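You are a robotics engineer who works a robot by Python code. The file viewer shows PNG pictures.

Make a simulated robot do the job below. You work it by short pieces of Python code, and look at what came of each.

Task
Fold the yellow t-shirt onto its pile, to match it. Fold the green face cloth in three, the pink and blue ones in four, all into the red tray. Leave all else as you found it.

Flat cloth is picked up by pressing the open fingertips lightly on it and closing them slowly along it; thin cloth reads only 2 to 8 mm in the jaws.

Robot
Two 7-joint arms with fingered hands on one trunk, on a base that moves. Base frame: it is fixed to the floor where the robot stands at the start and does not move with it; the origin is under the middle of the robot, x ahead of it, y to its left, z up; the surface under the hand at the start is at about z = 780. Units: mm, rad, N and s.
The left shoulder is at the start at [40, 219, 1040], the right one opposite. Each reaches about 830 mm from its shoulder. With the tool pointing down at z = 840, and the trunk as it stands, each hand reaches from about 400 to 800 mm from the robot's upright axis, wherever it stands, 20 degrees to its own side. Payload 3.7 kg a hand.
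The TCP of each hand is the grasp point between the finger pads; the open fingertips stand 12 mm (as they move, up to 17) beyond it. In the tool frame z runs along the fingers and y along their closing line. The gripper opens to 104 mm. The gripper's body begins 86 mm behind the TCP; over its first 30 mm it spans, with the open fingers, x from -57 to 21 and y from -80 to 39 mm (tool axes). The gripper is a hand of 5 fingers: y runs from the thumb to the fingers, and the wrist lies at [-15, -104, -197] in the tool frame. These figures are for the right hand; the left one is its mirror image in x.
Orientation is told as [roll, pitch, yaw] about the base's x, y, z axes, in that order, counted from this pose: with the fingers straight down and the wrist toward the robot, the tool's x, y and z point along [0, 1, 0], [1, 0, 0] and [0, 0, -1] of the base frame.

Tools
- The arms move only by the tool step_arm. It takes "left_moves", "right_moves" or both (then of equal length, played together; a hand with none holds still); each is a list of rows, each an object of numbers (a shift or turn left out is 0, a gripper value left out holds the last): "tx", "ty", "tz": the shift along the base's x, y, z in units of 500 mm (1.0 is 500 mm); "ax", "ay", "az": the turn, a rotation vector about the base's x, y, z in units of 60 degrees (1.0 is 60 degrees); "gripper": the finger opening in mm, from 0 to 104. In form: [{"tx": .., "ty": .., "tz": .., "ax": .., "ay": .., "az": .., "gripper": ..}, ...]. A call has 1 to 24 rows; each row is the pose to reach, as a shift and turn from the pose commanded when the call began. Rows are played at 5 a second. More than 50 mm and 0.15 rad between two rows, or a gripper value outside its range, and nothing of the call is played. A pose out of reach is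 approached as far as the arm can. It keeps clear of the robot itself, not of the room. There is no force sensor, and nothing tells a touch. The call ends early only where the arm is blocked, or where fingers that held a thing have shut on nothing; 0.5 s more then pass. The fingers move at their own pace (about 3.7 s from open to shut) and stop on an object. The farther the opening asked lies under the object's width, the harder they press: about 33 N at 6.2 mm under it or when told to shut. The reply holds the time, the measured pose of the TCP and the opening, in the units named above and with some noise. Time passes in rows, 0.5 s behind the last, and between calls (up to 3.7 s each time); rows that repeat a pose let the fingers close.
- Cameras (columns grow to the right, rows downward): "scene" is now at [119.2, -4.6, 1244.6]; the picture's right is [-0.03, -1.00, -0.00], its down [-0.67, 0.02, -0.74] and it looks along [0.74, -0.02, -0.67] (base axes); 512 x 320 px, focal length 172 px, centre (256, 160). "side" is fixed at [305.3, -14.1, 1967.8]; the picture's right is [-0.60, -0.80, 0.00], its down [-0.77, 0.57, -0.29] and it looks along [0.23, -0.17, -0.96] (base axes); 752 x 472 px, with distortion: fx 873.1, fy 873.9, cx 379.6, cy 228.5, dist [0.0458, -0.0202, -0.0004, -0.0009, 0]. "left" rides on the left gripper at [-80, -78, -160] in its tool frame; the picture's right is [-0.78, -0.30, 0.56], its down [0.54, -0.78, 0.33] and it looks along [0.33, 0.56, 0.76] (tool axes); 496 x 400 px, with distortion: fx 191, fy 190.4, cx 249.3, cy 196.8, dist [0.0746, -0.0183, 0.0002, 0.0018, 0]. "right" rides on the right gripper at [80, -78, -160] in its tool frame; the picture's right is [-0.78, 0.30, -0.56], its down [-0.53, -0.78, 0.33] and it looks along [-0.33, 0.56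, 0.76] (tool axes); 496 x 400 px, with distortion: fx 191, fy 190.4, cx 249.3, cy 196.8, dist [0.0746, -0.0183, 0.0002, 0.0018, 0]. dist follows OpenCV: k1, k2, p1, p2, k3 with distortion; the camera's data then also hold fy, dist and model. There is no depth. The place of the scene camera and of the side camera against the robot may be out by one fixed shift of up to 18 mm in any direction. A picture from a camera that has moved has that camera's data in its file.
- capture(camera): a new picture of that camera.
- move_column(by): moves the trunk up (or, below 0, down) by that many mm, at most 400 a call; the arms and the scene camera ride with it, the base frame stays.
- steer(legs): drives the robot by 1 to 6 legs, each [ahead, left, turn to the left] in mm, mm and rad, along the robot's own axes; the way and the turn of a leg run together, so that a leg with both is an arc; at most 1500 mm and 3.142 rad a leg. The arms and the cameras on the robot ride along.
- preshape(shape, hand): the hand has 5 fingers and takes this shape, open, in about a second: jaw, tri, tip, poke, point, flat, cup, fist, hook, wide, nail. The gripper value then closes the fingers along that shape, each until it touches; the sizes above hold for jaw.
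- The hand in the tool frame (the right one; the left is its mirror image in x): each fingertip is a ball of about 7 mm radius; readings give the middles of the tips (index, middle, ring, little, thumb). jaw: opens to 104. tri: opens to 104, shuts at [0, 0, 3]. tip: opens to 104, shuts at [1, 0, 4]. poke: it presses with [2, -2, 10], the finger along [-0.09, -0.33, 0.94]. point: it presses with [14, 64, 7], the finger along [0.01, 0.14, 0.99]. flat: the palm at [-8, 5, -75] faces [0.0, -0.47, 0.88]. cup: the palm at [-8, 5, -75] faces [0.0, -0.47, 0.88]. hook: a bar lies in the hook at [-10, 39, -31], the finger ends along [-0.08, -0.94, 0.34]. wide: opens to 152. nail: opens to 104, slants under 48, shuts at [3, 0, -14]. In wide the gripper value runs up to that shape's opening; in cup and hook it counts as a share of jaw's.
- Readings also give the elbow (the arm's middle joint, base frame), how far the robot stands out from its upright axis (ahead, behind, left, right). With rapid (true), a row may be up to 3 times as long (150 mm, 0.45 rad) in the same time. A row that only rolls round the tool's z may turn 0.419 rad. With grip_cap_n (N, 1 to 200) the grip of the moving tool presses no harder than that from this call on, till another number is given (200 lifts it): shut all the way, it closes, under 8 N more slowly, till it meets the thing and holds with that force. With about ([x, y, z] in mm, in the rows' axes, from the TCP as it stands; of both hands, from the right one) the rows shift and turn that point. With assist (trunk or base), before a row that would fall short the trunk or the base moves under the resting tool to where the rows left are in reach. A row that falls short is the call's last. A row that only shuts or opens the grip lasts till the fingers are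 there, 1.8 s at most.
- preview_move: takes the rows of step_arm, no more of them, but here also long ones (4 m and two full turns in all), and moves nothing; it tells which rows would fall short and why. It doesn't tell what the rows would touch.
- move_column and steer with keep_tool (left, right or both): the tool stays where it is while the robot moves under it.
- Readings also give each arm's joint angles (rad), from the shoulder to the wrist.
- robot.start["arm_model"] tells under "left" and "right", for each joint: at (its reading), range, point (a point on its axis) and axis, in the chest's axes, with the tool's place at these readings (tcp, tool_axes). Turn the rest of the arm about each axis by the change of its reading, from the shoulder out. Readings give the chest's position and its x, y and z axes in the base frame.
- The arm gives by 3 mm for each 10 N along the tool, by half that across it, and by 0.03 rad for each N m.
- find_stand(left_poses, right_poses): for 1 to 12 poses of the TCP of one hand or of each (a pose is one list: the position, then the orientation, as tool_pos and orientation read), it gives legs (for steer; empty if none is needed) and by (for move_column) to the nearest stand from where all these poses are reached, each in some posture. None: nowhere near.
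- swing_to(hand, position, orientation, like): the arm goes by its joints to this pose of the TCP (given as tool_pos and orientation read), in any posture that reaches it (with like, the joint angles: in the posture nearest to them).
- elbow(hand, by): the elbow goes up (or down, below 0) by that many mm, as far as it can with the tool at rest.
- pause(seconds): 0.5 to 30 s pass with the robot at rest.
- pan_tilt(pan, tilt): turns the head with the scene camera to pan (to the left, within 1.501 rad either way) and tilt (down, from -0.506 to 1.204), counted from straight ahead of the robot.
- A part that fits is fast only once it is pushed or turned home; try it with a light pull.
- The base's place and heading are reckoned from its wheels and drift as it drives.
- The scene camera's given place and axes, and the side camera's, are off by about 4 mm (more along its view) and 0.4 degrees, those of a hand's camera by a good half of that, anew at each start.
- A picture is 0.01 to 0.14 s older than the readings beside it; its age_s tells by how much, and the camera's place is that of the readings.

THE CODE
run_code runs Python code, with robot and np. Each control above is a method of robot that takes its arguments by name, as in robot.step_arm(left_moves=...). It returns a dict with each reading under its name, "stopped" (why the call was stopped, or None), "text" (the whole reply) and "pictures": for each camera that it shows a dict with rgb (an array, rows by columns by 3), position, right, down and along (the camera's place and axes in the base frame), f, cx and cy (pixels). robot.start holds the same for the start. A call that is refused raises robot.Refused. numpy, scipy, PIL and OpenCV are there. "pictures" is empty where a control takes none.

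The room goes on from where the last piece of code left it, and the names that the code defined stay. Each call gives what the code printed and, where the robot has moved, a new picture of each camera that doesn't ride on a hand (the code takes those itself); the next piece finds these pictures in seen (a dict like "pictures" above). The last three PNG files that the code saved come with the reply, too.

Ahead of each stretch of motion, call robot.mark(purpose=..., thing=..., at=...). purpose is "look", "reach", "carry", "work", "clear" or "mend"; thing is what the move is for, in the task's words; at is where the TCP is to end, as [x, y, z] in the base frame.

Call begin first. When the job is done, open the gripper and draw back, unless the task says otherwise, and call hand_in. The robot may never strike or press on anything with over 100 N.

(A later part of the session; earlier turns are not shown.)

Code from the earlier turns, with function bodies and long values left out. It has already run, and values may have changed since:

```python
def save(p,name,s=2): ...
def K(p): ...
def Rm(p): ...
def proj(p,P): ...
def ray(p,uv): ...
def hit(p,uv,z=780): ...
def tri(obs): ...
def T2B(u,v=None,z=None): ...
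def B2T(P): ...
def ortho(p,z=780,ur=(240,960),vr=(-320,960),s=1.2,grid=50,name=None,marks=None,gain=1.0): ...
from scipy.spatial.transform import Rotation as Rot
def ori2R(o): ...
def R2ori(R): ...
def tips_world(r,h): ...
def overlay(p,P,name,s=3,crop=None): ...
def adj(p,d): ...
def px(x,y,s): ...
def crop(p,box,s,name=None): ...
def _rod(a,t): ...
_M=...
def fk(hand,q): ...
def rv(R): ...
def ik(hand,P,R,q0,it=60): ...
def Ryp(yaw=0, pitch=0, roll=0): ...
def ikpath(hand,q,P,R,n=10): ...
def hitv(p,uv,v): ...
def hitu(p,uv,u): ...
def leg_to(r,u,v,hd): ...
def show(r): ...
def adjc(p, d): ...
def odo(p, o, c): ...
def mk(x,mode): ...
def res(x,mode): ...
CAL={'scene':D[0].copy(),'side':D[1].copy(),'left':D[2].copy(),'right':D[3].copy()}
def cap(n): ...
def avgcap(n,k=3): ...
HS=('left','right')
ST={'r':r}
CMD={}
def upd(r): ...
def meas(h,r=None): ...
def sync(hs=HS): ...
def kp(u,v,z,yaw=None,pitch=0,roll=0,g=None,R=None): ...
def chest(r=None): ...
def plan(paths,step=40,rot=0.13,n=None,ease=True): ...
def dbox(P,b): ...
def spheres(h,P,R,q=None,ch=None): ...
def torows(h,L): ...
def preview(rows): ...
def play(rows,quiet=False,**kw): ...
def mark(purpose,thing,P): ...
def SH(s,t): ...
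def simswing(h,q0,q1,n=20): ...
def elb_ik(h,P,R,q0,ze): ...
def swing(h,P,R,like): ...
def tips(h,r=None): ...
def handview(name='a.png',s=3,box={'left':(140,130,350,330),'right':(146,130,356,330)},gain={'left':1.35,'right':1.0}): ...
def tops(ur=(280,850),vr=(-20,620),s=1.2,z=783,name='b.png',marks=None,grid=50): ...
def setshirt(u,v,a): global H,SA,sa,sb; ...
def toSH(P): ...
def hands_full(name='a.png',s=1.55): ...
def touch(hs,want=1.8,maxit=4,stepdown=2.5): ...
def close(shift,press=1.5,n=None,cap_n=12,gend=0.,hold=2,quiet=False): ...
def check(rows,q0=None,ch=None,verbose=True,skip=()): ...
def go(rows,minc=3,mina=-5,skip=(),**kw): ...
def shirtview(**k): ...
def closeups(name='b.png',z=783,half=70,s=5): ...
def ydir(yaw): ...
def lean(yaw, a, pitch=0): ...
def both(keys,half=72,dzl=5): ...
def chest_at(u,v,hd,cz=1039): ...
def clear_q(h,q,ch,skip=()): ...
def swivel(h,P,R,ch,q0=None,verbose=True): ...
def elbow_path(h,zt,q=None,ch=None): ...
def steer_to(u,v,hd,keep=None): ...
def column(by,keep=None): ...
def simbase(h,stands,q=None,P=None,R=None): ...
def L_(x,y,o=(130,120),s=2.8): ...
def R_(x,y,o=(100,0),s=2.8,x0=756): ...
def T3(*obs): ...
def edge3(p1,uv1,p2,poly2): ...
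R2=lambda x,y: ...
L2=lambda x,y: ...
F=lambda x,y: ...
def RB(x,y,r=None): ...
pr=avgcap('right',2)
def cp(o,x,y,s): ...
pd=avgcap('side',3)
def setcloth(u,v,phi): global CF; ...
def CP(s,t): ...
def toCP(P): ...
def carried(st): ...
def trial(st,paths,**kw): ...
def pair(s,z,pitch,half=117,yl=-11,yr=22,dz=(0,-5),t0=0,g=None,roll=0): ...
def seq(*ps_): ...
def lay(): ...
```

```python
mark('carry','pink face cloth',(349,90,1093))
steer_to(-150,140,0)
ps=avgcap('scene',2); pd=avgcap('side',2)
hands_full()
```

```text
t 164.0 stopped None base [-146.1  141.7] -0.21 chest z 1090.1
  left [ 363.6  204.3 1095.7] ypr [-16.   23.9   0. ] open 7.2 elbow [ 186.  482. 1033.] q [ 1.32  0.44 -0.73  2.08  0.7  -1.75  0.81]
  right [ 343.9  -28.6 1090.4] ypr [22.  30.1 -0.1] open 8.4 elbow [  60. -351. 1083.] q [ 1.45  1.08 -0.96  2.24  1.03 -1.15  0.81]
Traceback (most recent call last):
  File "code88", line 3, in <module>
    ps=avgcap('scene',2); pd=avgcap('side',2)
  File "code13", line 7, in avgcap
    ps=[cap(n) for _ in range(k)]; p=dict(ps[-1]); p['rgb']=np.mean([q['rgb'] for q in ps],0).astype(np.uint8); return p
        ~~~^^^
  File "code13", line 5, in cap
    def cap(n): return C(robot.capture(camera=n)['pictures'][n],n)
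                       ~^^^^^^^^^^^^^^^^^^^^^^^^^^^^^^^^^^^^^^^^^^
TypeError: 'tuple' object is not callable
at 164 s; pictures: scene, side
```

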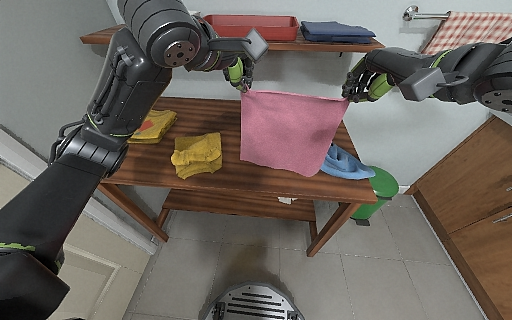

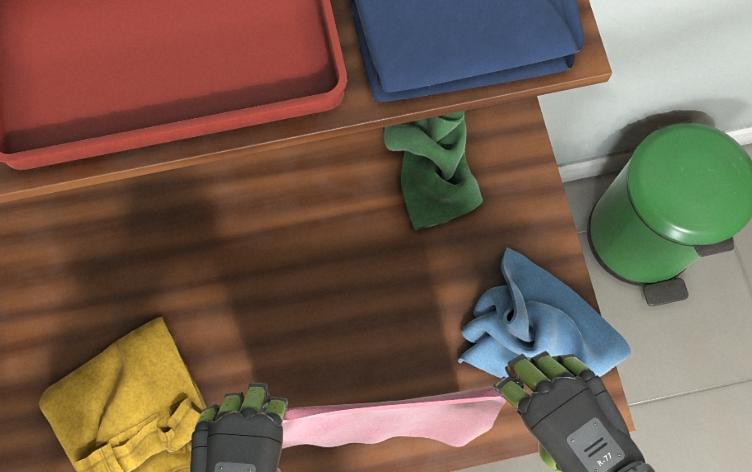

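```python
import linecache,re
def C(p,name): return adj(p,CAL[name]) if name in('scene','side') else adjc(p,CAL[name])
ps=avgcap('scene',2); pd=avgcap('side',2)
crop(pd,(270,360,550,472),4.5,'b.png')
tops((250,700),(-270,560),1.0,783,name='c.png')
hands_full()
```

```text
at 170 s; pictures: b.png, c.png, a.png
```

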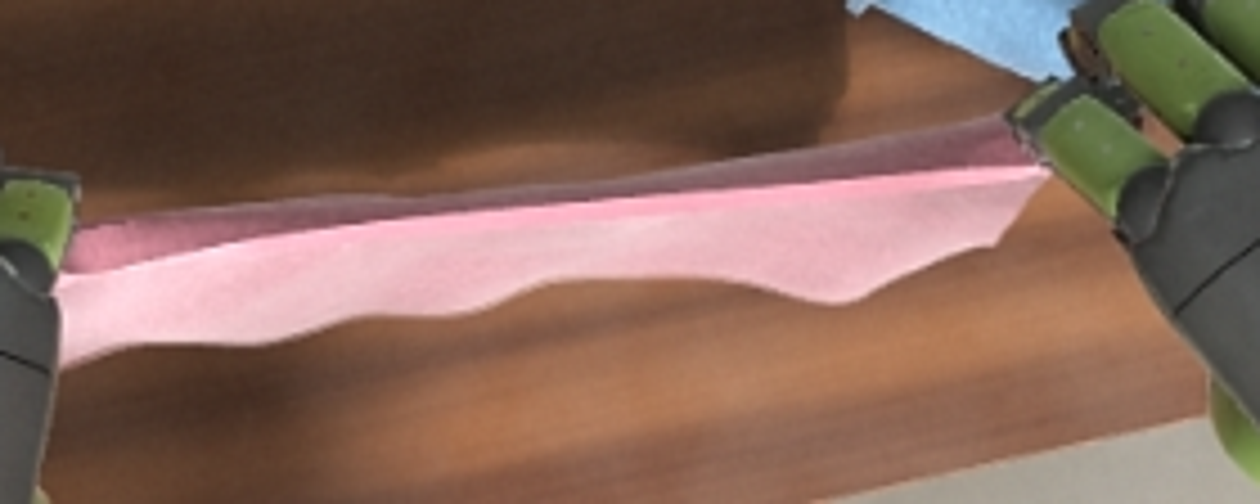

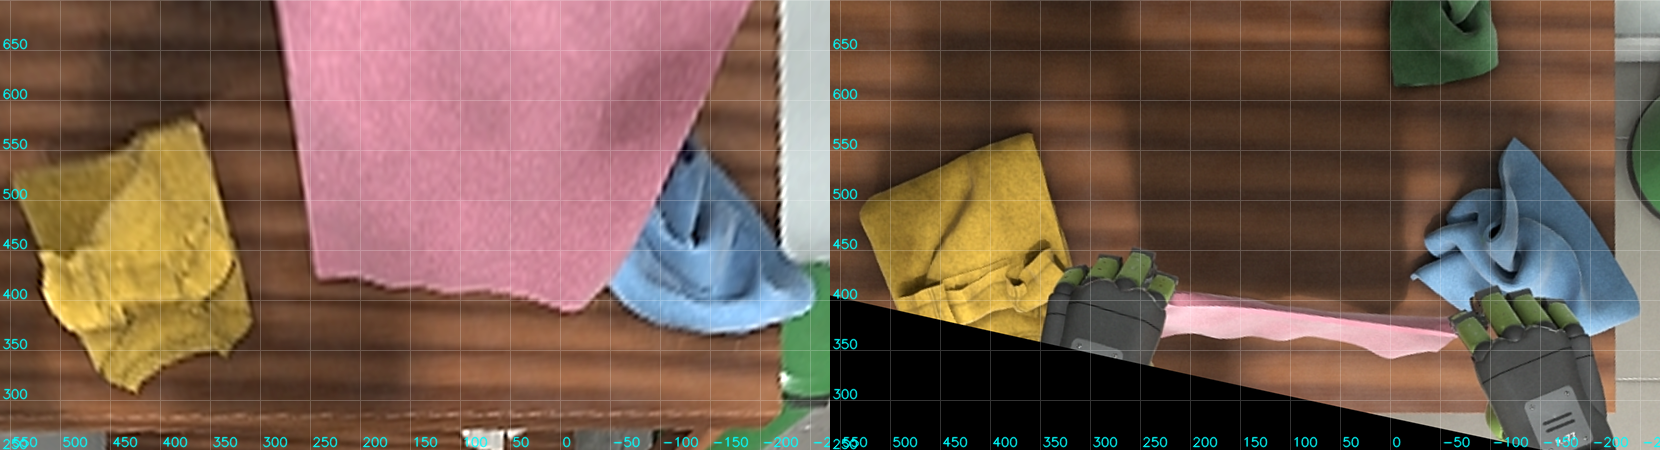

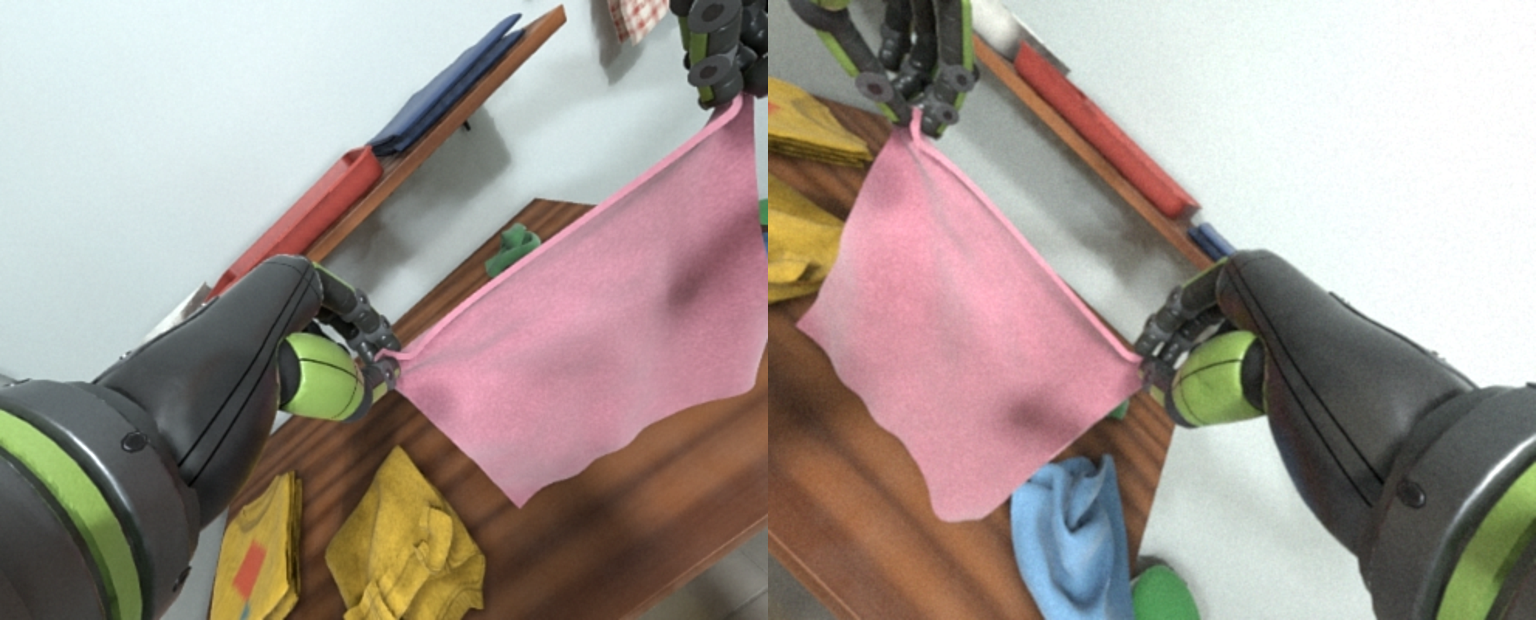

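```python
setcloth(0,142,0)
K=seq(pair(275,1072,14,yl=-20,yr=26),pair(254,1030,6,yl=-22,yr=28),pair(258,985,6,yl=-22,yr=28),pair(330,945,12,yl=-18,yr=24),pair(440,872,14,yl=-14,yr=20),pair(565,836,12,yl=-12,yr=18))
rows=plan(K,step=[40,30,25,30,30,30]); check(rows); preview(rows)
```

```text
left 19 rows; ik err 0.0 margin 0.06 j 6 q [ 1.08  0.31 -0.86  1.11  0.58 -0.99  0.41] elbow [174. 442. 956.] {}
right 19 rows; ik err 0.0 margin 0.15 j 4 q [ 1.27  0.41 -1.29  1.06  0.93 -0.77  0.44] elbow [ 183. -187. 1008.] {}
between arms 76 ('cam', 'cam', 18)
PREVIEW: every row is in reach
at 170 s; pictures: scene, side
```

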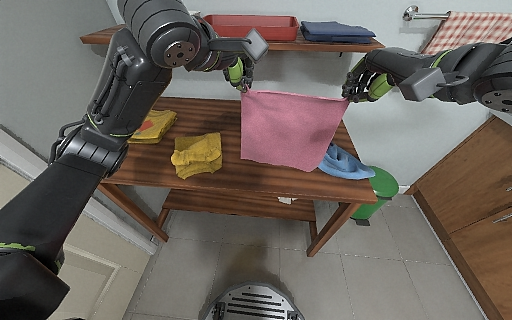

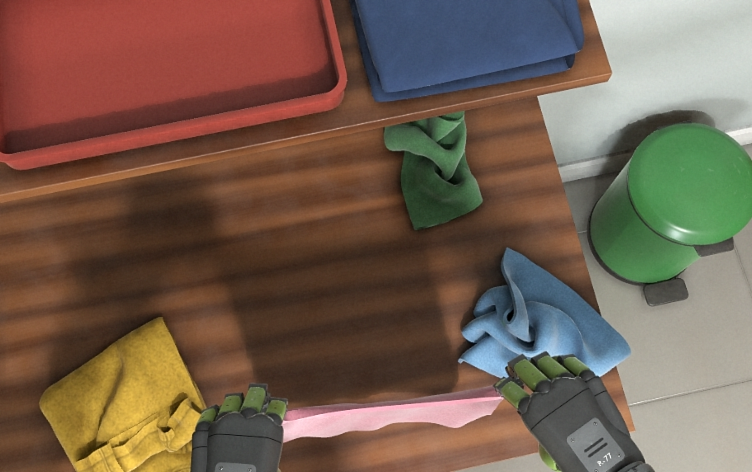

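```python
mark('carry','pink face cloth',(565,142,834))
r=play(rows)
tops((250,700),(-100,400),1.6,783,name='b.png')
hands_full()
```

```text
t 173.9 stopped None base [-146.1  141.7] -0.21 chest z 1091.1
  left [565.8 259.8 835.2] ypr [-12.   12.   -0.1] open 7.6 elbow [177. 458. 975.] q [ 1.14  0.37 -1.02  1.13  0.67 -0.94  0.5 ]
  right [565.3  26.6 830.1] ypr [18.2 12.1  0. ] open 8.0 elbow [ 182. -190. 1007.] q [ 1.26  0.41 -1.28  1.09  0.91 -0.78  0.45]
  dev {'left': ([0.8, 0.8, -0.8], [-0.1, 0.0, -0.0]), 'right': ([0.3, 1.6, -0.9], [0.0, -0.1, 0.2])}
at 174 s; pictures: scene, side, b.png, a.png
```

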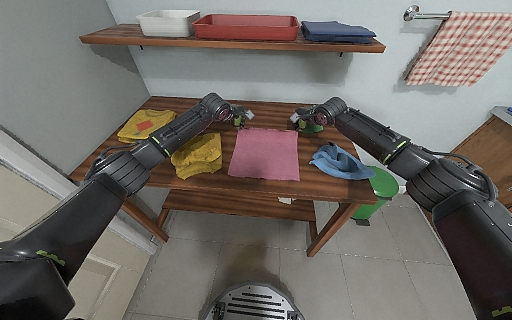

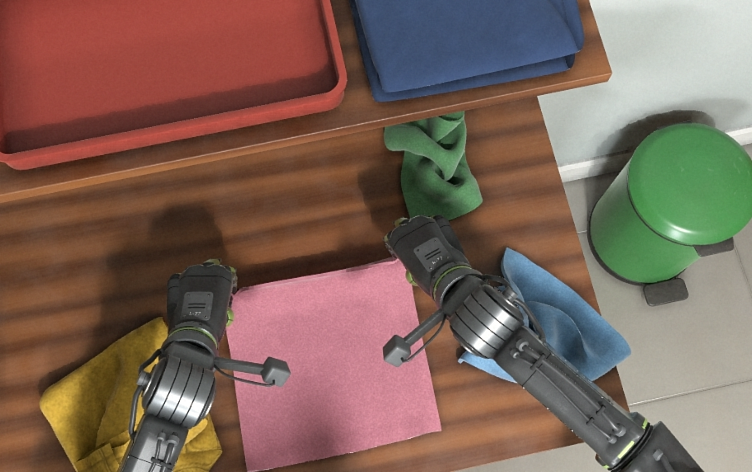

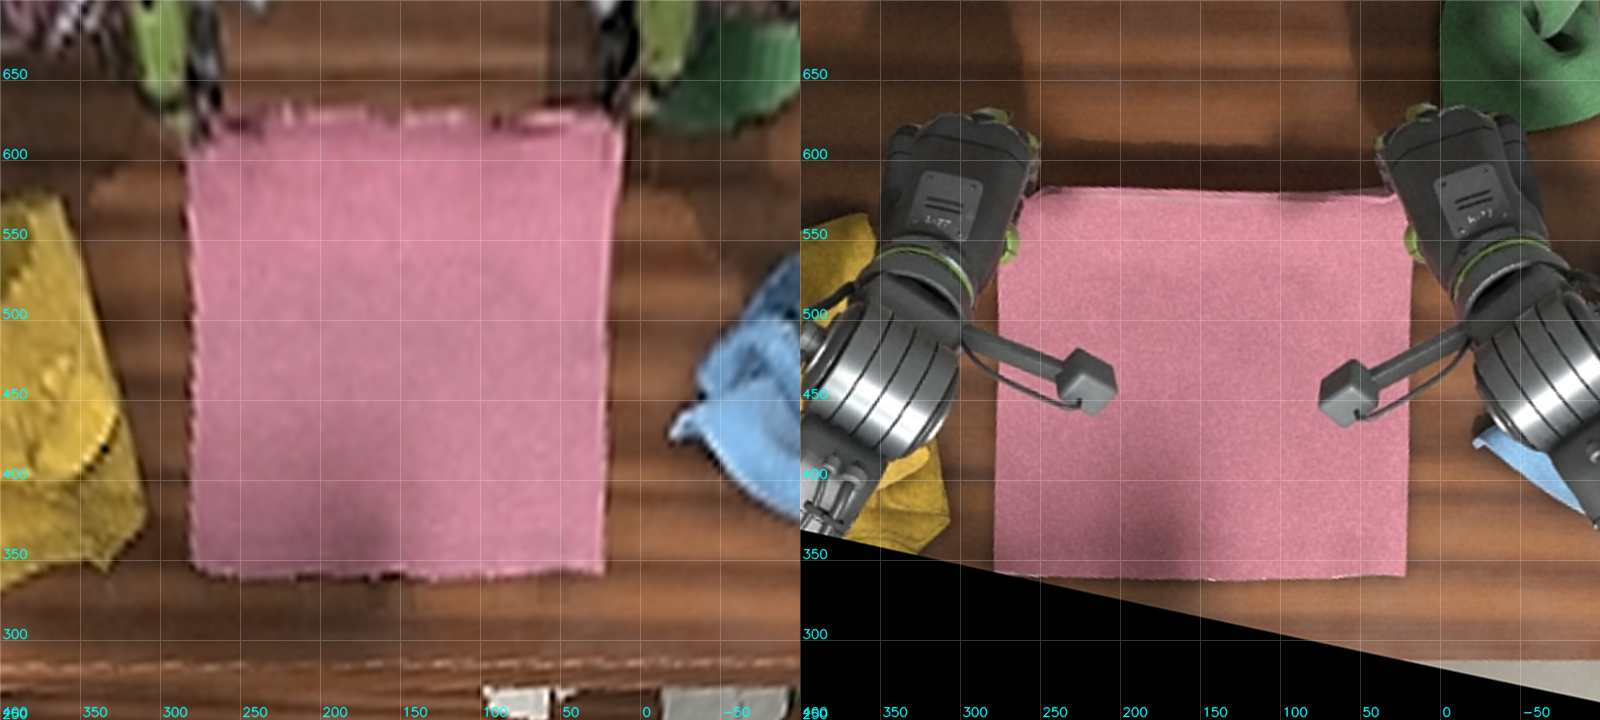

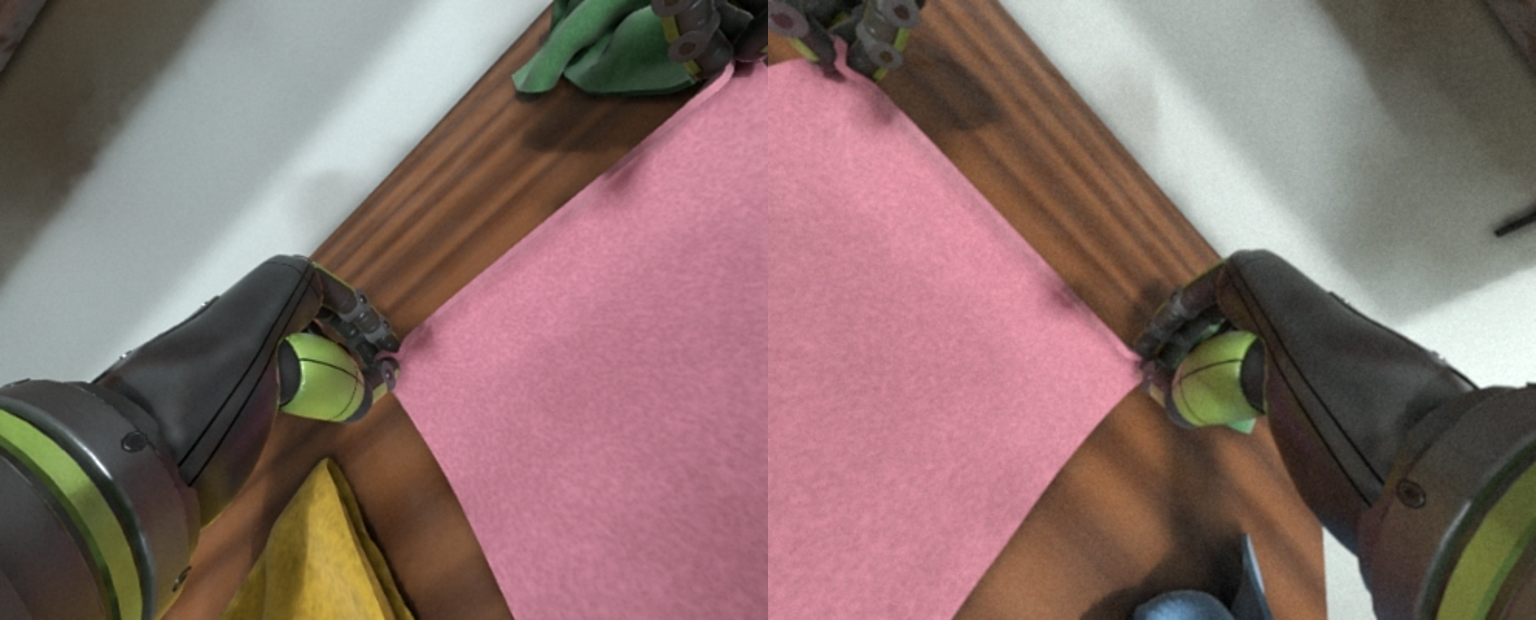

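```python
setcloth(0,146,0)
K=seq(pair(515,872,14,yl=-12,yr=18,t0=-2),pair(465,886,18,yl=-12,yr=18),pair(415,858,26,yl=-12,yr=18),pair(376,820,33,yl=-12,yr=18))
rows=plan(K,step=22)
mark('work','pink face cloth',(376,146,818))
r=go(rows)
tops((280,560),(-40,340),2.1,786,name='b.png')
handview()
```

```text
left 11 rows; ik err 0.0 margin 0.39 j 4 q [ 0.58  0.78 -1.    2.12 -0.14 -1.    1.14] elbow [ 41. 570. 898.] {}
right 11 rows; ik err 0.0 margin 0.42 j 4 q [ 0.76  0.85 -1.21  2.09 -0.12 -0.88  1.26] elbow [  57. -304.  934.] {}
between arms 77 ('cam', 'cam', 0)
t 177.0 stopped None base [-146.1  141.7] -0.21 chest z 1090.6
  left [376.4 263.9 819.8] ypr [-11.9  32.9  -0.1] open 7.6 elbow [ 40. 570. 900.] q [ 0.59  0.78 -1.    2.12 -0.13 -1.    1.15]
  right [376.4  30.3 815.1] ypr [18.  32.9 -0.3] open 5.3 elbow [  56. -303.  932.] q [ 0.76  0.84 -1.2   2.08 -0.11 -0.89  1.25]
  dev {'left': ([0.4, 0.9, -0.2], [-0.1, 0.1, 0.0]), 'right': ([0.4, 1.3, 0.1], [-0.3, 0.0, -0.1])}
at 177 s; pictures: scene, side, b.png, a.png
```

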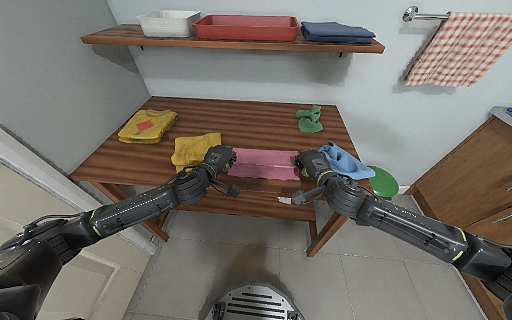

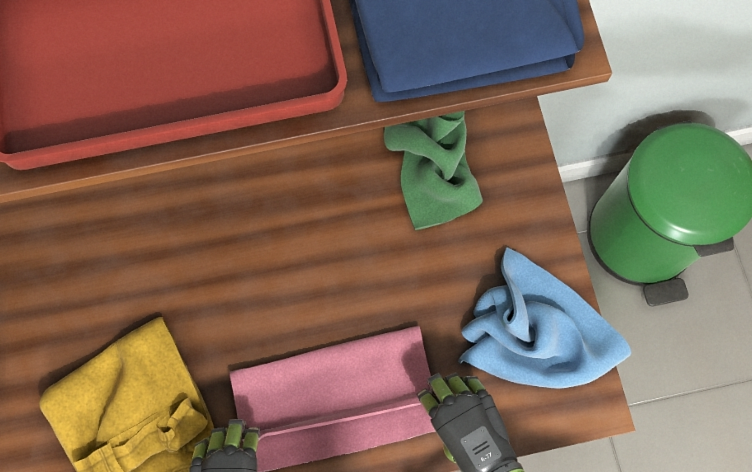

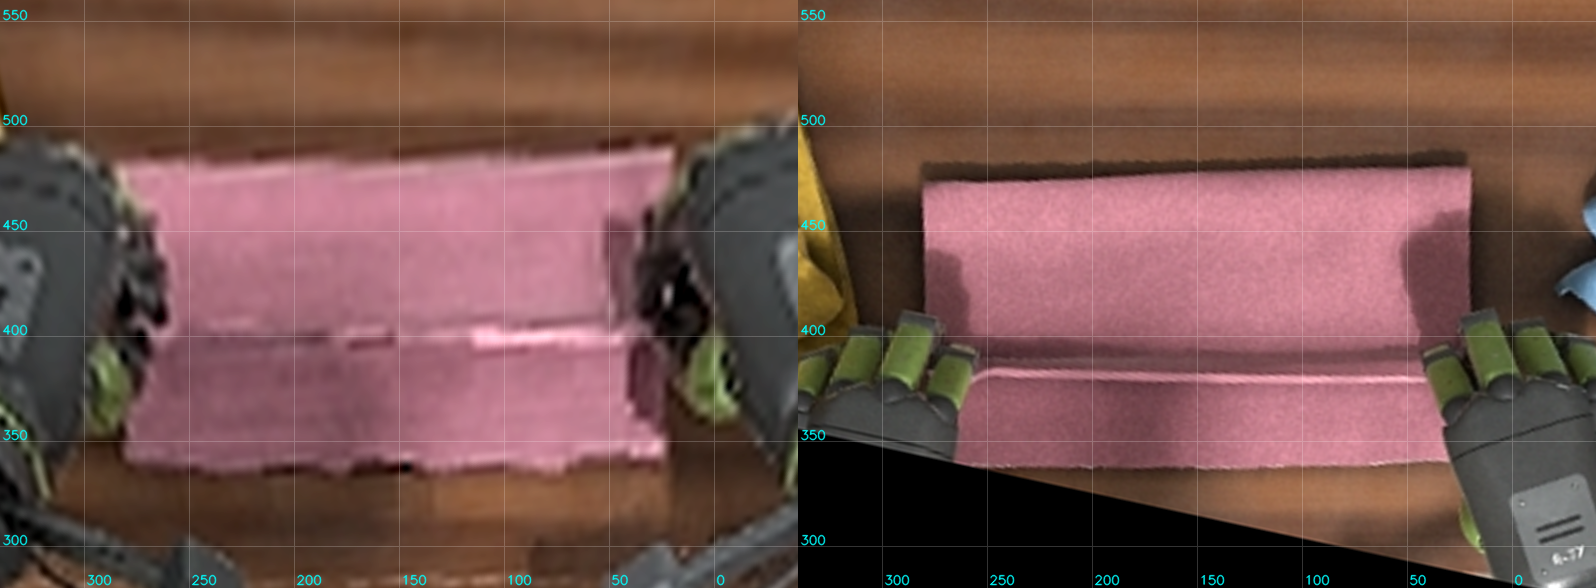

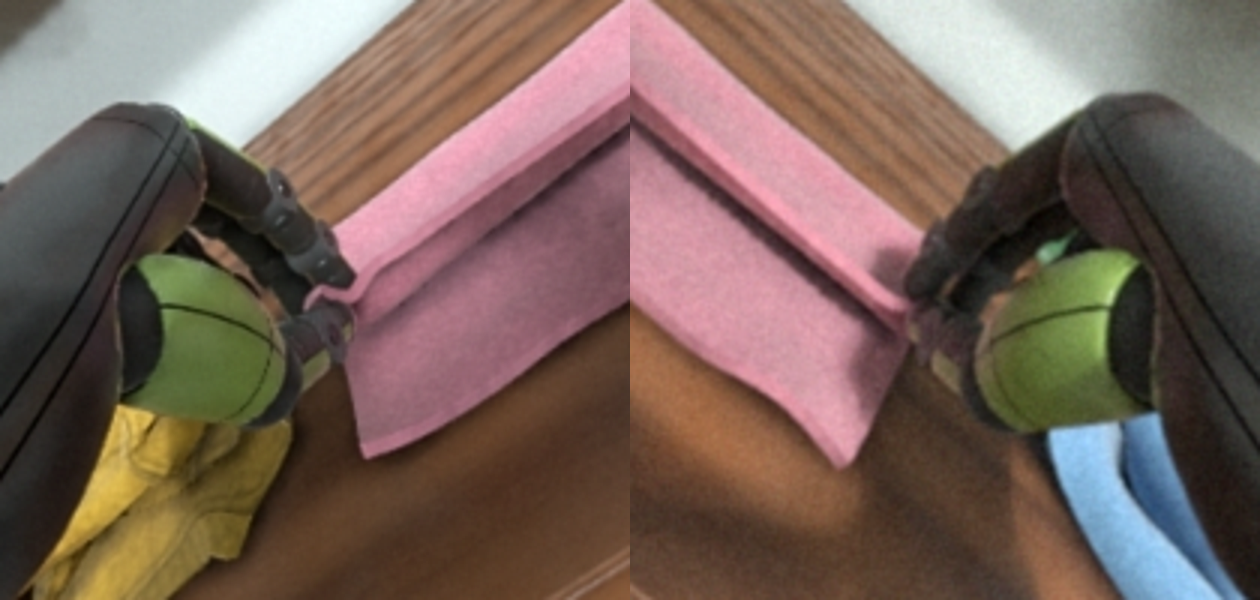

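```python
K={'left':[kp(358,263,811,-12,35),kp(349,263,805,-12,36)],'right':[kp(356,29,805,18,35),kp(346,29,799,18,36)]}
rows=plan(K,step=12)
r=go(rows)
tops((280,560),(-40,340),2.1,786,name='b.png')
handview()
```

```text
left 3 rows; ik err 0.0 margin 0.35 j 4 q [ 0.47  0.8  -1.01  2.17 -0.32 -0.98  1.23] elbow [ 14. 575. 887.] {}
right 3 rows; ik err 0.0 margin 0.37 j 4 q [ 0.62  0.87 -1.19  2.14 -0.33 -0.87  1.35] elbow [  28. -309.  918.] {}
between arms 100 ('cam', 'cam', 0)
t 178.6 stopped None base [-146.1  141.7] -0.21 chest z 1090.2
  left [350.5 263.4 805.1] ypr [-11.9  36.    0.1] open 7.6 elbow [ 16. 577. 891.] q [ 0.48  0.81 -1.02  2.17 -0.32 -0.98  1.24]
  right [346.4  30.6 798.9] ypr [17.8 35.9  0. ] open 5.3 elbow [  31. -309.  918.] q [ 0.64  0.87 -1.21  2.14 -0.32 -0.89  1.35]
  dev {'left': ([1.5, 0.4, 0.1], [0.1, -0.0, 0.2]), 'right': ([0.4, 1.6, -0.1], [-0.0, 0.1, -0.2])}
at 179 s; pictures: scene, side, b.png, a.png
```

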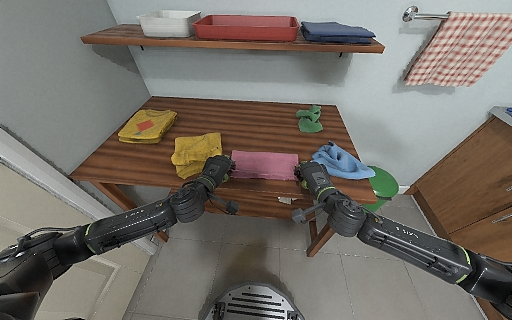

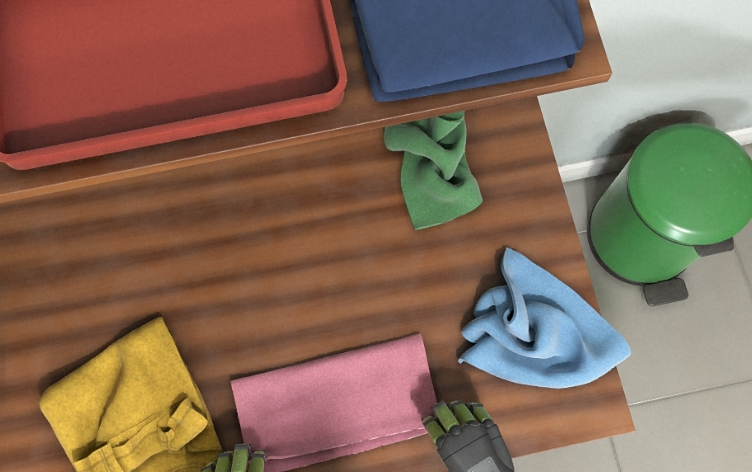

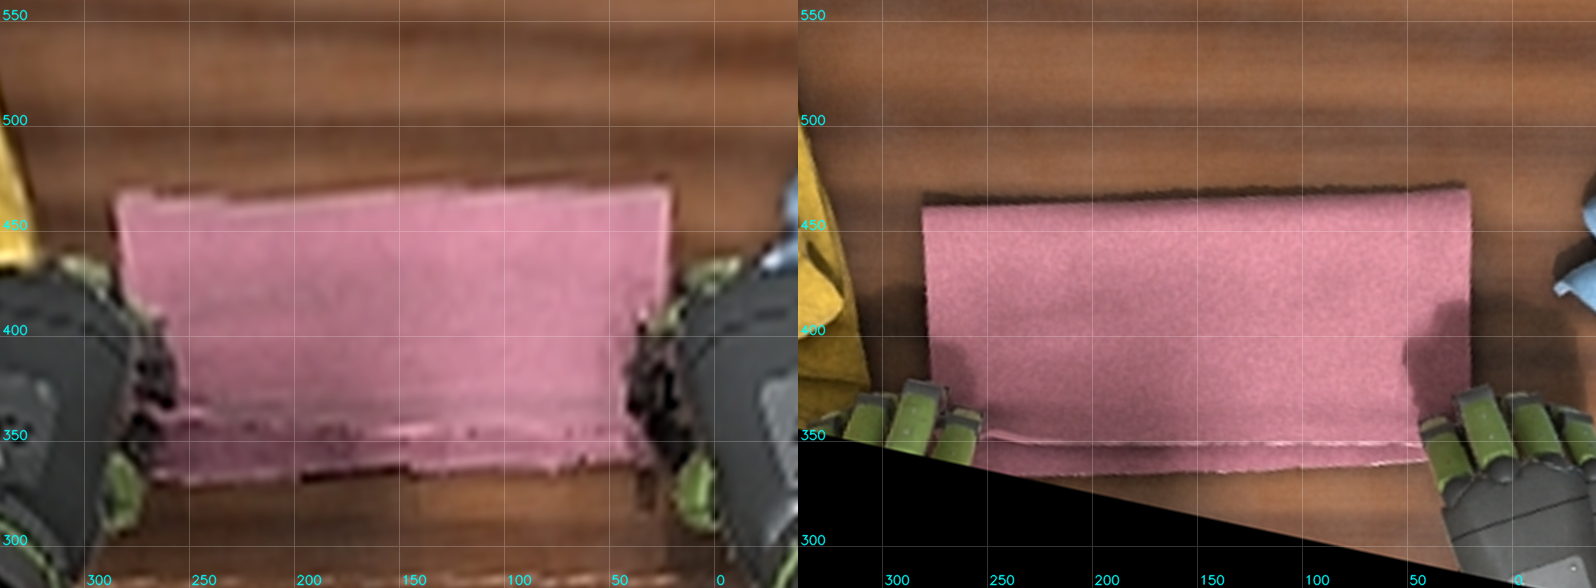

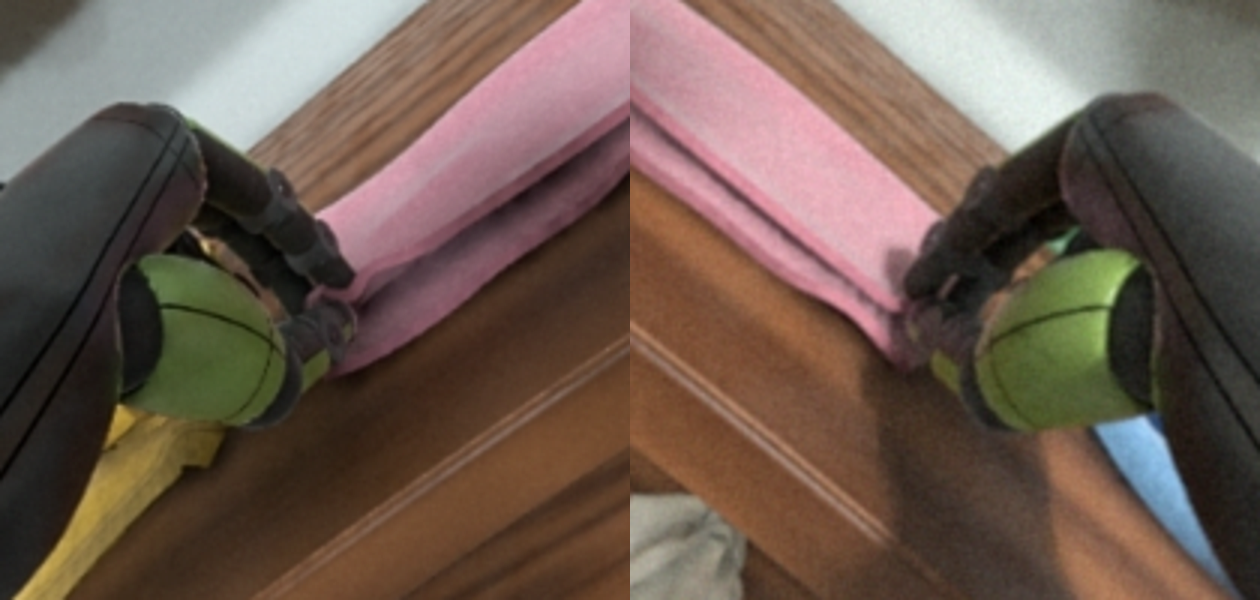

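```python
mark('work','pink face cloth',(338,146,802))
rows={'left':[kp(341,263,805,-12,36,g=0),kp(335,263,805,-12,36,g=0)],'right':[kp(343,29,799,18,36,g=0),kp(341,29,799,18,36,g=0)]}
for k,g in enumerate((12,17,22,27,32)):
    rows['left'].append(kp(334-1.5*k,263,807+2*k,-12,36-k,g=g)); rows['right'].append(kp(340-1.5*k,29,801+2*k,18,36-k,g=g))
play(rows,quiet=True)
mark('clear','pink face cloth',(330,126,900))
K={'left':[kp(322,262,840,-13,26,g=40),kp(334,205,900,-20,0,-7,g=45)],'right':[kp(328,29,835,18,26,g=40),kp(326,48,900,20,0,7,g=45)]}
r=go(plan(K,step=[20,35]))
tops((280,560),(-40,340),2.1,786,name='b.png')
hands_full()
```

```text
left 6 rows; ik err 0.1 margin 0.2 j 4 q [ 1.07  0.58 -0.94  2.01  0.89 -1.52  0.84] elbow [144. 521. 968.] {}
right 6 rows; ik err 0.0 margin 0.24 j 4 q [ 1.22  0.76 -1.14  2.06  1.01 -1.34  0.91] elbow [ 127. -283. 1016.] {}
between arms 38 ('cam', 'cam', 5)
t 182.3 stopped None base [-146.1  141.7] -0.21 chest z 1090.9
  left [335.4 205.7 899.7] ypr [-19.9  -0.1  -7. ] open 43.7 elbow [143. 520. 967.] q [ 1.06  0.58 -0.93  2.02  0.88 -1.52  0.83]
  right [326.6  48.6 899.9] ypr [20.  -0.2  6.9] open 44.1 elbow [ 128. -282. 1015.] q [ 1.22  0.75 -1.13  2.06  1.   -1.36  0.91]
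  dev {'left': ([1.4, 0.7, -0.3], [0.0, 0.1, 0.1]), 'right': ([0.6, 0.6, -0.1], [-0.2, 0.2, 0.0])}
at 182 s; pictures: scene, side, b.png, a.png
```

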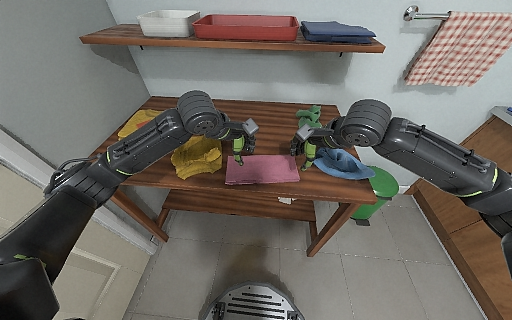

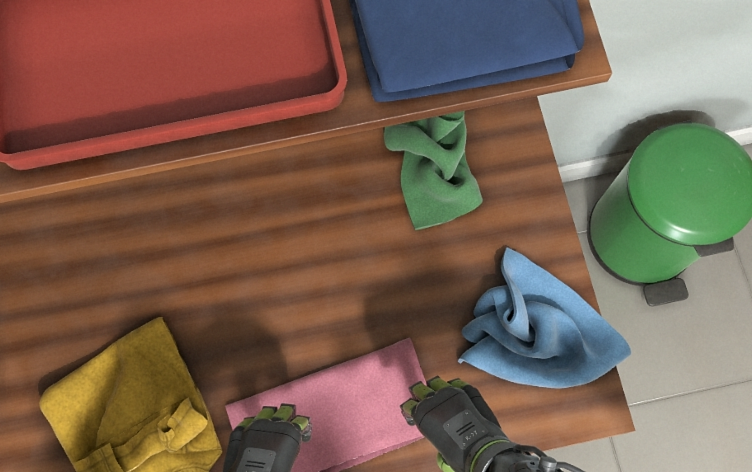

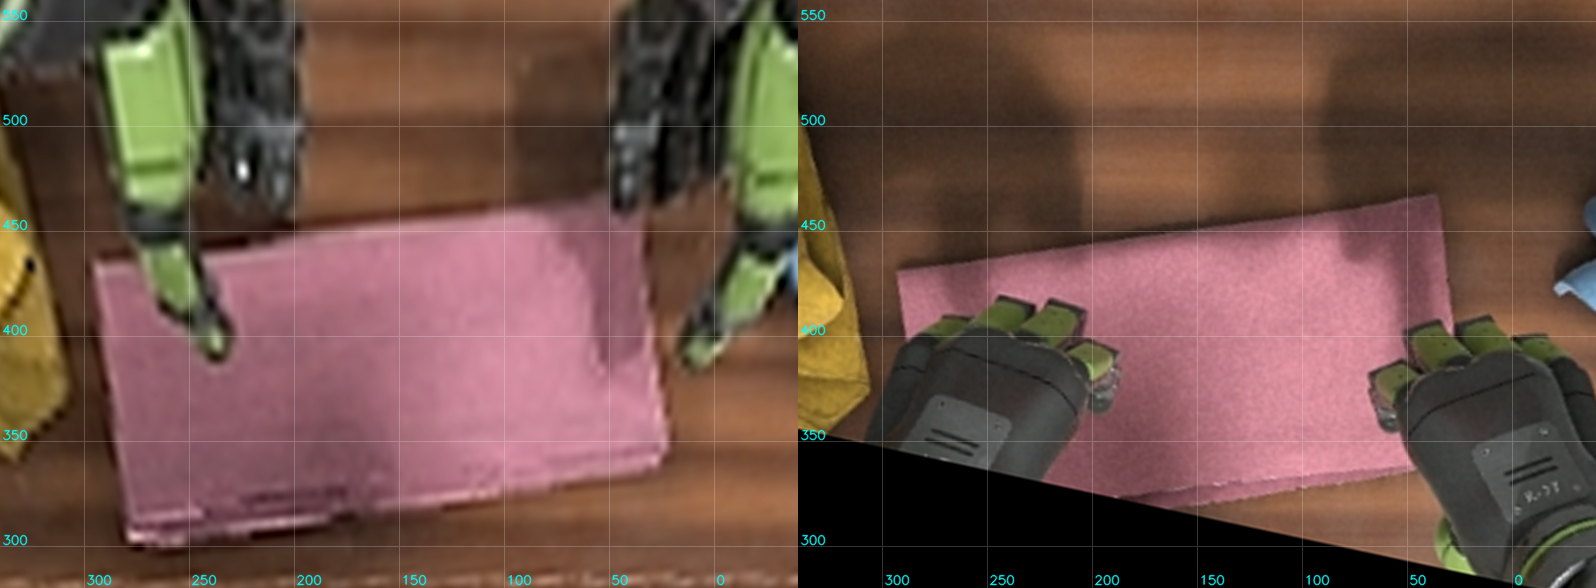

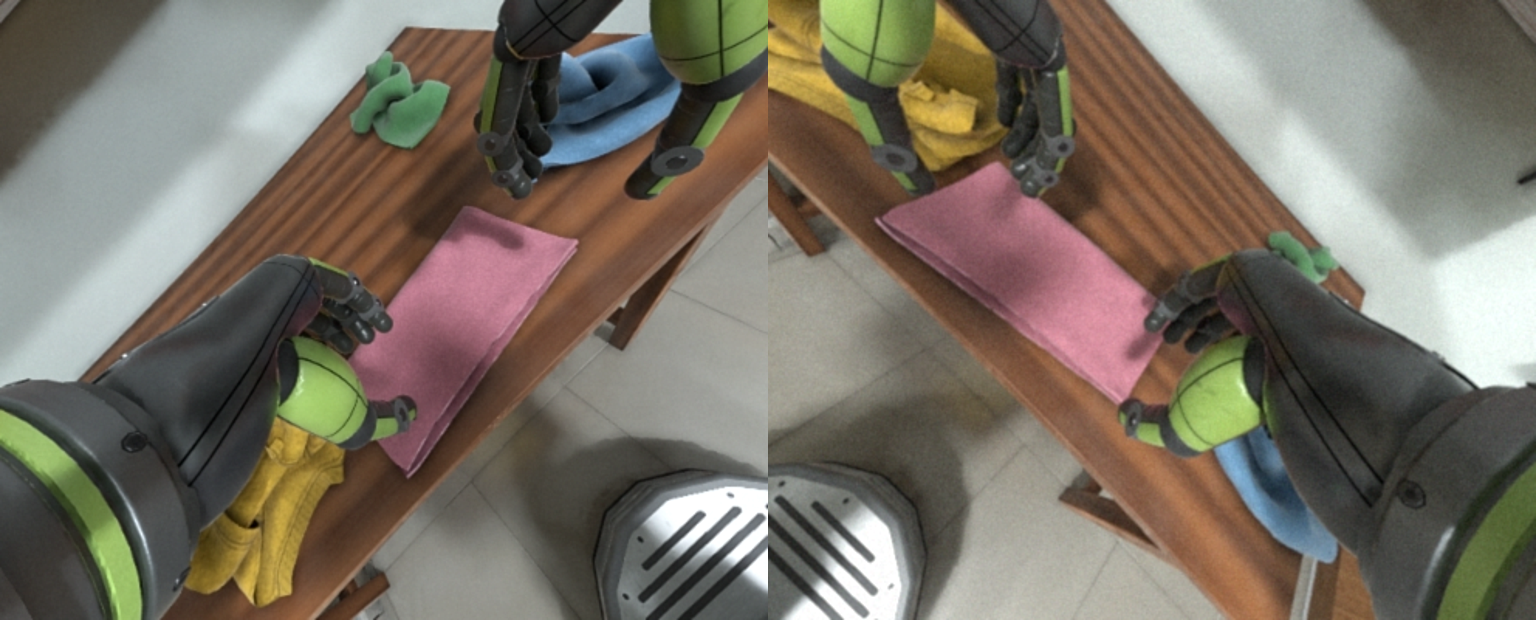

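```python
def RH(h,psi,pitch,inw=20,ln=7):
    s=1 if h=='right' else -1
    return Rot.from_euler('ZY',[psi,-pitch],degrees=True).as_matrix()@Ryp(s*inw,0,s*ln)
def two(u,v,z,ax,psi,pitch,half=73,inw=20,ln=7,g=None,dz=(0,-4),dpsi=(0,0)):
    a=np.radians(ax); l=np.array([-np.sin(a),np.cos(a)]); c=np.array([u,v])
    return {'left':kp(*(c+half*l),z+dz[0],R=RH('left',psi+dpsi[0],pitch,inw,ln),g=g),'right':kp(*(c-half*l),z+dz[1],R=RH('right',psi+dpsi[1],pitch,inw,ln),g=g)}
def shirtpath(ps=18):
    return seq(two(528,442,797,19,19,0),two(505,435,900,19,19,15),two(500,470,1030,15,20,42),two(560,640,1030,6,ps+4,62),two(668,695,1005,3,ps,76),two(600,692,930,3,ps,68),two(530,688,875,3,ps+2,58),two(478,686,848,3,ps+4,48))
for st in [(72,275,22),(85,290,22),(60,290,28),(90,300,30)]:
    print(st); rows_,c_=trial(st,shirtpath())
```

```text
(72, 275, 22)
left 33 rows; ik err 0.1 margin 0.09 j 4 q [ 0.18  1.07 -0.43  1.9  -0.05 -0.21  0.92] elbow [-32. 766. 936.] {'shelf': (27, 'knuckles', 22), 'leftwall': (-11, 'elbow', 16), 'handle': (-44, 'elbow', 16), 'frame': (4, 'wrist', 30)}
right 33 rows; ik err 0.1 margin 0.07 j 4 q [ 0.93  0.02 -1.53  1.65 -0.48 -1.3   1.29] elbow [424. 195. 902.] {'shelf': (17, 'knuckles', 22), 'table': (39, 'knuckles', 3)}
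between arms 26 ('cam', 'cam', 9)
(85, 290, 22)
left 33 rows; ik err 0.1 margin 0.04 j 4 q [ 0.1   1.08 -0.4   1.97 -0.16 -0.25  1.03] elbow [-30. 779. 937.] {'shelf': (27, 'knuckles', 22), 'leftwall': (-28, 'elbow', 17), 'handle': (-47, 'elbow', 16), 'frame': (-1, 'elbow', 11)}
right 33 rows; ik err 11.3 margin 0.03 j 4 q [ 0.91  0.05 -1.54  1.73 -0.5  -1.35  1.27] elbow [436. 201. 897.] {'shelf': (17, 'knuckles', 22), 'table': (39, 'knuckles', 3)}
between arms 26 ('cam', 'cam', 9)
(60, 290, 28)
left 35 rows; ik err 0.1 margin 0.21 j 4 q [ 0.48  0.95 -0.73  1.83  0.02 -0.25  0.83] elbow [-32. 773. 924.] {'shelf': (25, 'knuckles', 24), 'leftwall': (-8, 'elbow', 18), 'handle': (-30, 'elbow', 17), 'frame': (4, 'wrist', 32)}
right 35 rows; ik err 14.9 margin 0.04 j 4 q [ 0.85  0.17 -1.43  1.78 -0.52 -1.32  1.23] elbow [428. 198. 887.] {'shelf': (18, 'knuckles', 24), 'table': (39, 'elbow', 34)}
between arms 26 ('cam', 'cam', 10)
(90, 300, 30)
left 36 rows; ik err 0.1 margin 0.12 j 4 q [ 0.43  0.97 -0.72  1.91 -0.03 -0.27  0.87] elbow [-31. 778. 925.] {'shelf': (25, 'knuckles', 25), 'leftwall': (-19, 'elbow', 19), 'handle': (-33, 'elbow', 13), 'frame': (4, 'wrist', 33)}
right 36 rows; ik err 65.6 margin 0.04 j 4 q [ 1.7  -0.12 -2.33  1.87  0.16 -1.66  2.21] elbow [ 479.  334. 1118.] {'shelf': (19, 'knuckles', 25), 'table': (39, 'knuckles', 4)}
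between arms 26 ('cam', 'cam', 11)
at 182 s; pictures: none, as the robot has not moved
```

```python
def simrows(h,L,q,ch,skip=('table',)):
    cp_,cR=ch; w=(1e9,); em=0; mg=9
    for i,(P,R,g) in enumerate(L):
        q,e,er=ik(h,cR.T@(P-cp_),cR.T@R,q,25); em=max(em,e+100*er); mg=min(mg,np.minimum(q-_M[h]['lo'],_M[h]['hi']-q).min())
        w=min(w,clear_q(h,q,ch,skip)+(i,))
    return q,w,round(float(em)),round(float(mg),2)
def mkrows(st,paths,**kw):
    sv=dict(CMD); cm,ch=carried(st); CMD.update(cm)
    try: return plan(paths,**kw),ch
    finally: CMD.update(sv)
def shirtpath(ps=18):
    return seq(two(528,442,797,19,19,0),two(515,438,900,19,19,12),two(525,475,1028,15,18,35),two(585,630,1030,6,ps,58),two(668,695,1005,3,ps,74),two(600,692,930,3,ps,66),two(530,688,875,3,ps+2,56),two(478,686,848,3,ps+4,46))
import time; t0=time.time()
for st in [(60,250,20),(60,225,20),(40,260,15),(60,270,25),(30,240,25),(60,270,12)]:
    rows_,ch=mkrows(st,shirtpath(),step=48,rot=.145)
    for zt in (None,900,850):
        q0=np.array(ST['r']['left_joint angles'])
        if zt: q0,o=elbow_path('left',zt)
        q,w,em,mg=simrows('left',rows_['left'],q0,ch); print(st,'L',zt,w,em,mg)
    q,w,em,mg=simrows('right',rows_['right'],np.array(ST['r']['right_joint angles']),ch); print('      R',w,em,mg)
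print(time.time()-t0)
```

```text
(60, 250, 20) L None (-35, 'handle', 'elbow', 16) 0 0.29
(60, 250, 20) L 900 (-14, 'handle', 'elbow', 22) 0 0.29
(60, 250, 20) L 850 (3, 'frame', 'wrist', 30) 0 0.23
      R (14, 'shelf', 'knuckles', 22) 0 0.32
(60, 225, 20) L None (-18, 'handle', 'elbow', 17) 0 0.31
(60, 225, 20) L 900 (-30, 'handle', 'elbow', 31) 0 0.31
(60, 225, 20) L 850 (3, 'frame', 'wrist', 31) 0 0.23
      R (13, 'shelf', 'knuckles', 22) 0 0.23
(40, 260, 15) L None (-52, 'handle', 'elbow', 18) 0 0.27
(40, 260, 15) L 900 (-2, 'handle', 'elbow', 24) 0 0.27
(40, 260, 15) L 850 (-48, 'handle', 'forearm', 34) 0 0.22
      R (12, 'shelf', 'knuckles', 23) 0 0.22
(60, 270, 25) L None (-31, 'handle', 'elbow', 15) 0 0.34
(60, 270, 25) L 900 (-5, 'handle', 'elbow', 21) 0 0.34
(60, 270, 25) L 850 (-43, 'handle', 'forearm', 31) 0 0.25
      R (13, 'shelf', 'knuckles', 21) 0 0.2
(30, 240, 25) L None (-8, 'handle', 'elbow', 17) 0 0.48
(30, 240, 25) L 900 (-31, 'handle', 'forearm', 33) 0 0.41
(30, 240, 25) L 850 (3, 'frame', 'wrist', 31) 0 0.26
      R (13, 'shelf', 'knuckles', 22) 0 0.36
(60, 270, 12) L None (-68, 'handle', 'elbow', 16) 0 0.15
(60, 270, 12) L 900 (4, 'frame', 'wrist', 32) 0 0.15
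(60, 270, 12) L 850 (-62, 'handle', 'forearm', 34) 0 0.15
      R (13, 'shelf', 'knuckles', 23) 0 0.2
2.624016761779785
at 182 s; pictures: none, as the robot has not moved
```

```python
def two(u,v,z,ax,psi,pitch,half=73,inw=(2,35),ln=(0,7),g=None,dz=(0,-4),dpsi=(0,0)):
    a=np.radians(ax); l=np.array([-np.sin(a),np.cos(a)]); c=np.array([u,v])
    return {'left':kp(*(c+half*l),z+dz[0],R=RH('left',psi+dpsi[0],pitch,inw[0],ln[0]),g=g),'right':kp(*(c-half*l),z+dz[1],R=RH('right',psi+dpsi[1],pitch,inw[1],ln[1]),g=g)}
def shirtpath(ps=10):
    return seq(two(528,442,797,19,19,0),two(520,438,900,19,19,12),two(535,475,1028,15,16,35),two(590,630,1030,6,ps,58),two(668,695,1005,3,ps,74),two(600,692,930,3,ps,66),two(530,688,875,3,ps,56),two(478,686,848,3,ps,46))
def track(h,L,q,ch):
    cp_,cR=ch; o=[]
    for (P,R,g) in L:
        q,e,er=ik(h,cR.T@(P-cp_),cR.T@R,q,25); o.append((cR@fk(h,q)[2][3]+cp_).round().astype(int).tolist())
    return o
for st in [(60,250,20),(60,225,20),(30,240,25),(10,220,22),(40,215,25)]:
    rows_,ch=mkrows(st,shirtpath(),step=48,rot=.145)
    for zt in (None,920,880,840):
        q0=np.array(ST['r']['left_joint angles'])
        if zt: q0,o=elbow_path('left',zt)
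        q,w,em,mg=simrows('left',rows_['left'],q0,ch); print(st,'L',zt,w,em,mg, track('left',rows_['left'],q0,ch)[3::7] if st==(60,225,20) else '')
    q,w,em,mg=simrows('right',rows_['right'],np.array(ST['r']['right_joint angles']),ch); print('      R',w,em,mg)
```

```text
(60, 250, 20) L None (-32, 'handle', 'elbow', 17) 0 0.27 
(60, 250, 20) L 920 (10, 'handle', 'elbow', 17) 0 0.26 
(60, 250, 20) L 880 (20, 'frame', 'wrist', 30) 0 0.2 
(60, 250, 20) L 840 (20, 'frame', 'wrist', 30) 0 0.16 
      R (12, 'shelf', 'knuckles', 22) 0 0.26
(60, 225, 20) L None (-13, 'handle', 'elbow', 17) 0 0.29 [[172, 678, 932], [184, 697, 979], [88, 739, 985], [172, 654, 901], [10, 696, 895]]
(60, 225, 20) L 920 (19, 'frame', 'wrist', 31) 0 0.29 [[166, 652, 896], [189, 671, 939], [97, 718, 944], [167, 663, 909], [11, 692, 890]]
(60, 225, 20) L 880 (19, 'frame', 'wrist', 31) 0 0.24 [[163, 609, 856], [197, 626, 895], [116, 679, 896], [163, 674, 919], [12, 688, 885]]
(60, 225, 20) L 840 (-5, 'handle', 'forearm', 33) 0 0.15 [[168, 510, 815], [212, 524, 847], [165, 585, 842], [154, 703, 957], [10, 724, 937]]
      R (12, 'shelf', 'knuckles', 22) 0 0.18
(30, 240, 25) L None (-3, 'handle', 'elbow', 17) 0 0.44 
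(30, 240, 25) L 920 (20, 'frame', 'wrist', 30) 0 0.38 
(30, 240, 25) L 880 (20, 'frame', 'wrist', 30) 0 0.32 
(30, 240, 25) L 840 (20, 'frame', 'wrist', 30) 0 0.19 
      R (12, 'shelf', 'knuckles', 22) 0 0.35
(10, 220, 22) L None (11, 'handle', 'elbow', 18) 0 0.49 
(10, 220, 22) L 920 (19, 'frame', 'wrist', 32) 0 0.43 
(10, 220, 22) L 880 (19, 'frame', 'wrist', 32) 0 0.33 
(10, 220, 22) L 840 (1, 'handle', 'forearm', 34) 0 0.18 
      R (12, 'shelf', 'knuckles', 23) 0 0.18
(40, 215, 25) L None (14, 'handle', 'elbow', 17) 0 0.45 
(40, 215, 25) L 920 (19, 'frame', 'wrist', 31) 0 0.4 
(40, 215, 25) L 880 (19, 'frame', 'wrist', 31) 0 0.33 
(40, 215, 25) L 840 (4, 'handle', 'forearm', 33) 0 0.18 
      R (12, 'shelf', 'knuckles', 22) 0 0.26
at 182 s; pictures: none, as the robot has not moved
```

```python
mark('reach','yellow t-shirt',(465,415,900))
steer_to(30,220,25)
tops((280,760),(230,850),1.3,795,name='b.png')
hands_full()
```

```text
t 184.6 stopped None base [ 30.9 220. ] 25.34 chest z 1090.9
  left [437.6 483.4 899.5] ypr [ 5.6 -0.  -7.1] open 44.1 elbow [129. 685. 967.] q [ 1.06  0.58 -0.93  2.02  0.88 -1.52  0.84]
  right [496.4 338.4 899.7] ypr [45.4 -0.1  6.9] open 44.1 elbow [ 459.  -46. 1015.] q [ 1.22  0.75 -1.13  2.06  1.   -1.36  0.91]
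at 185 s; pictures: scene, side, b.png, a.png
```

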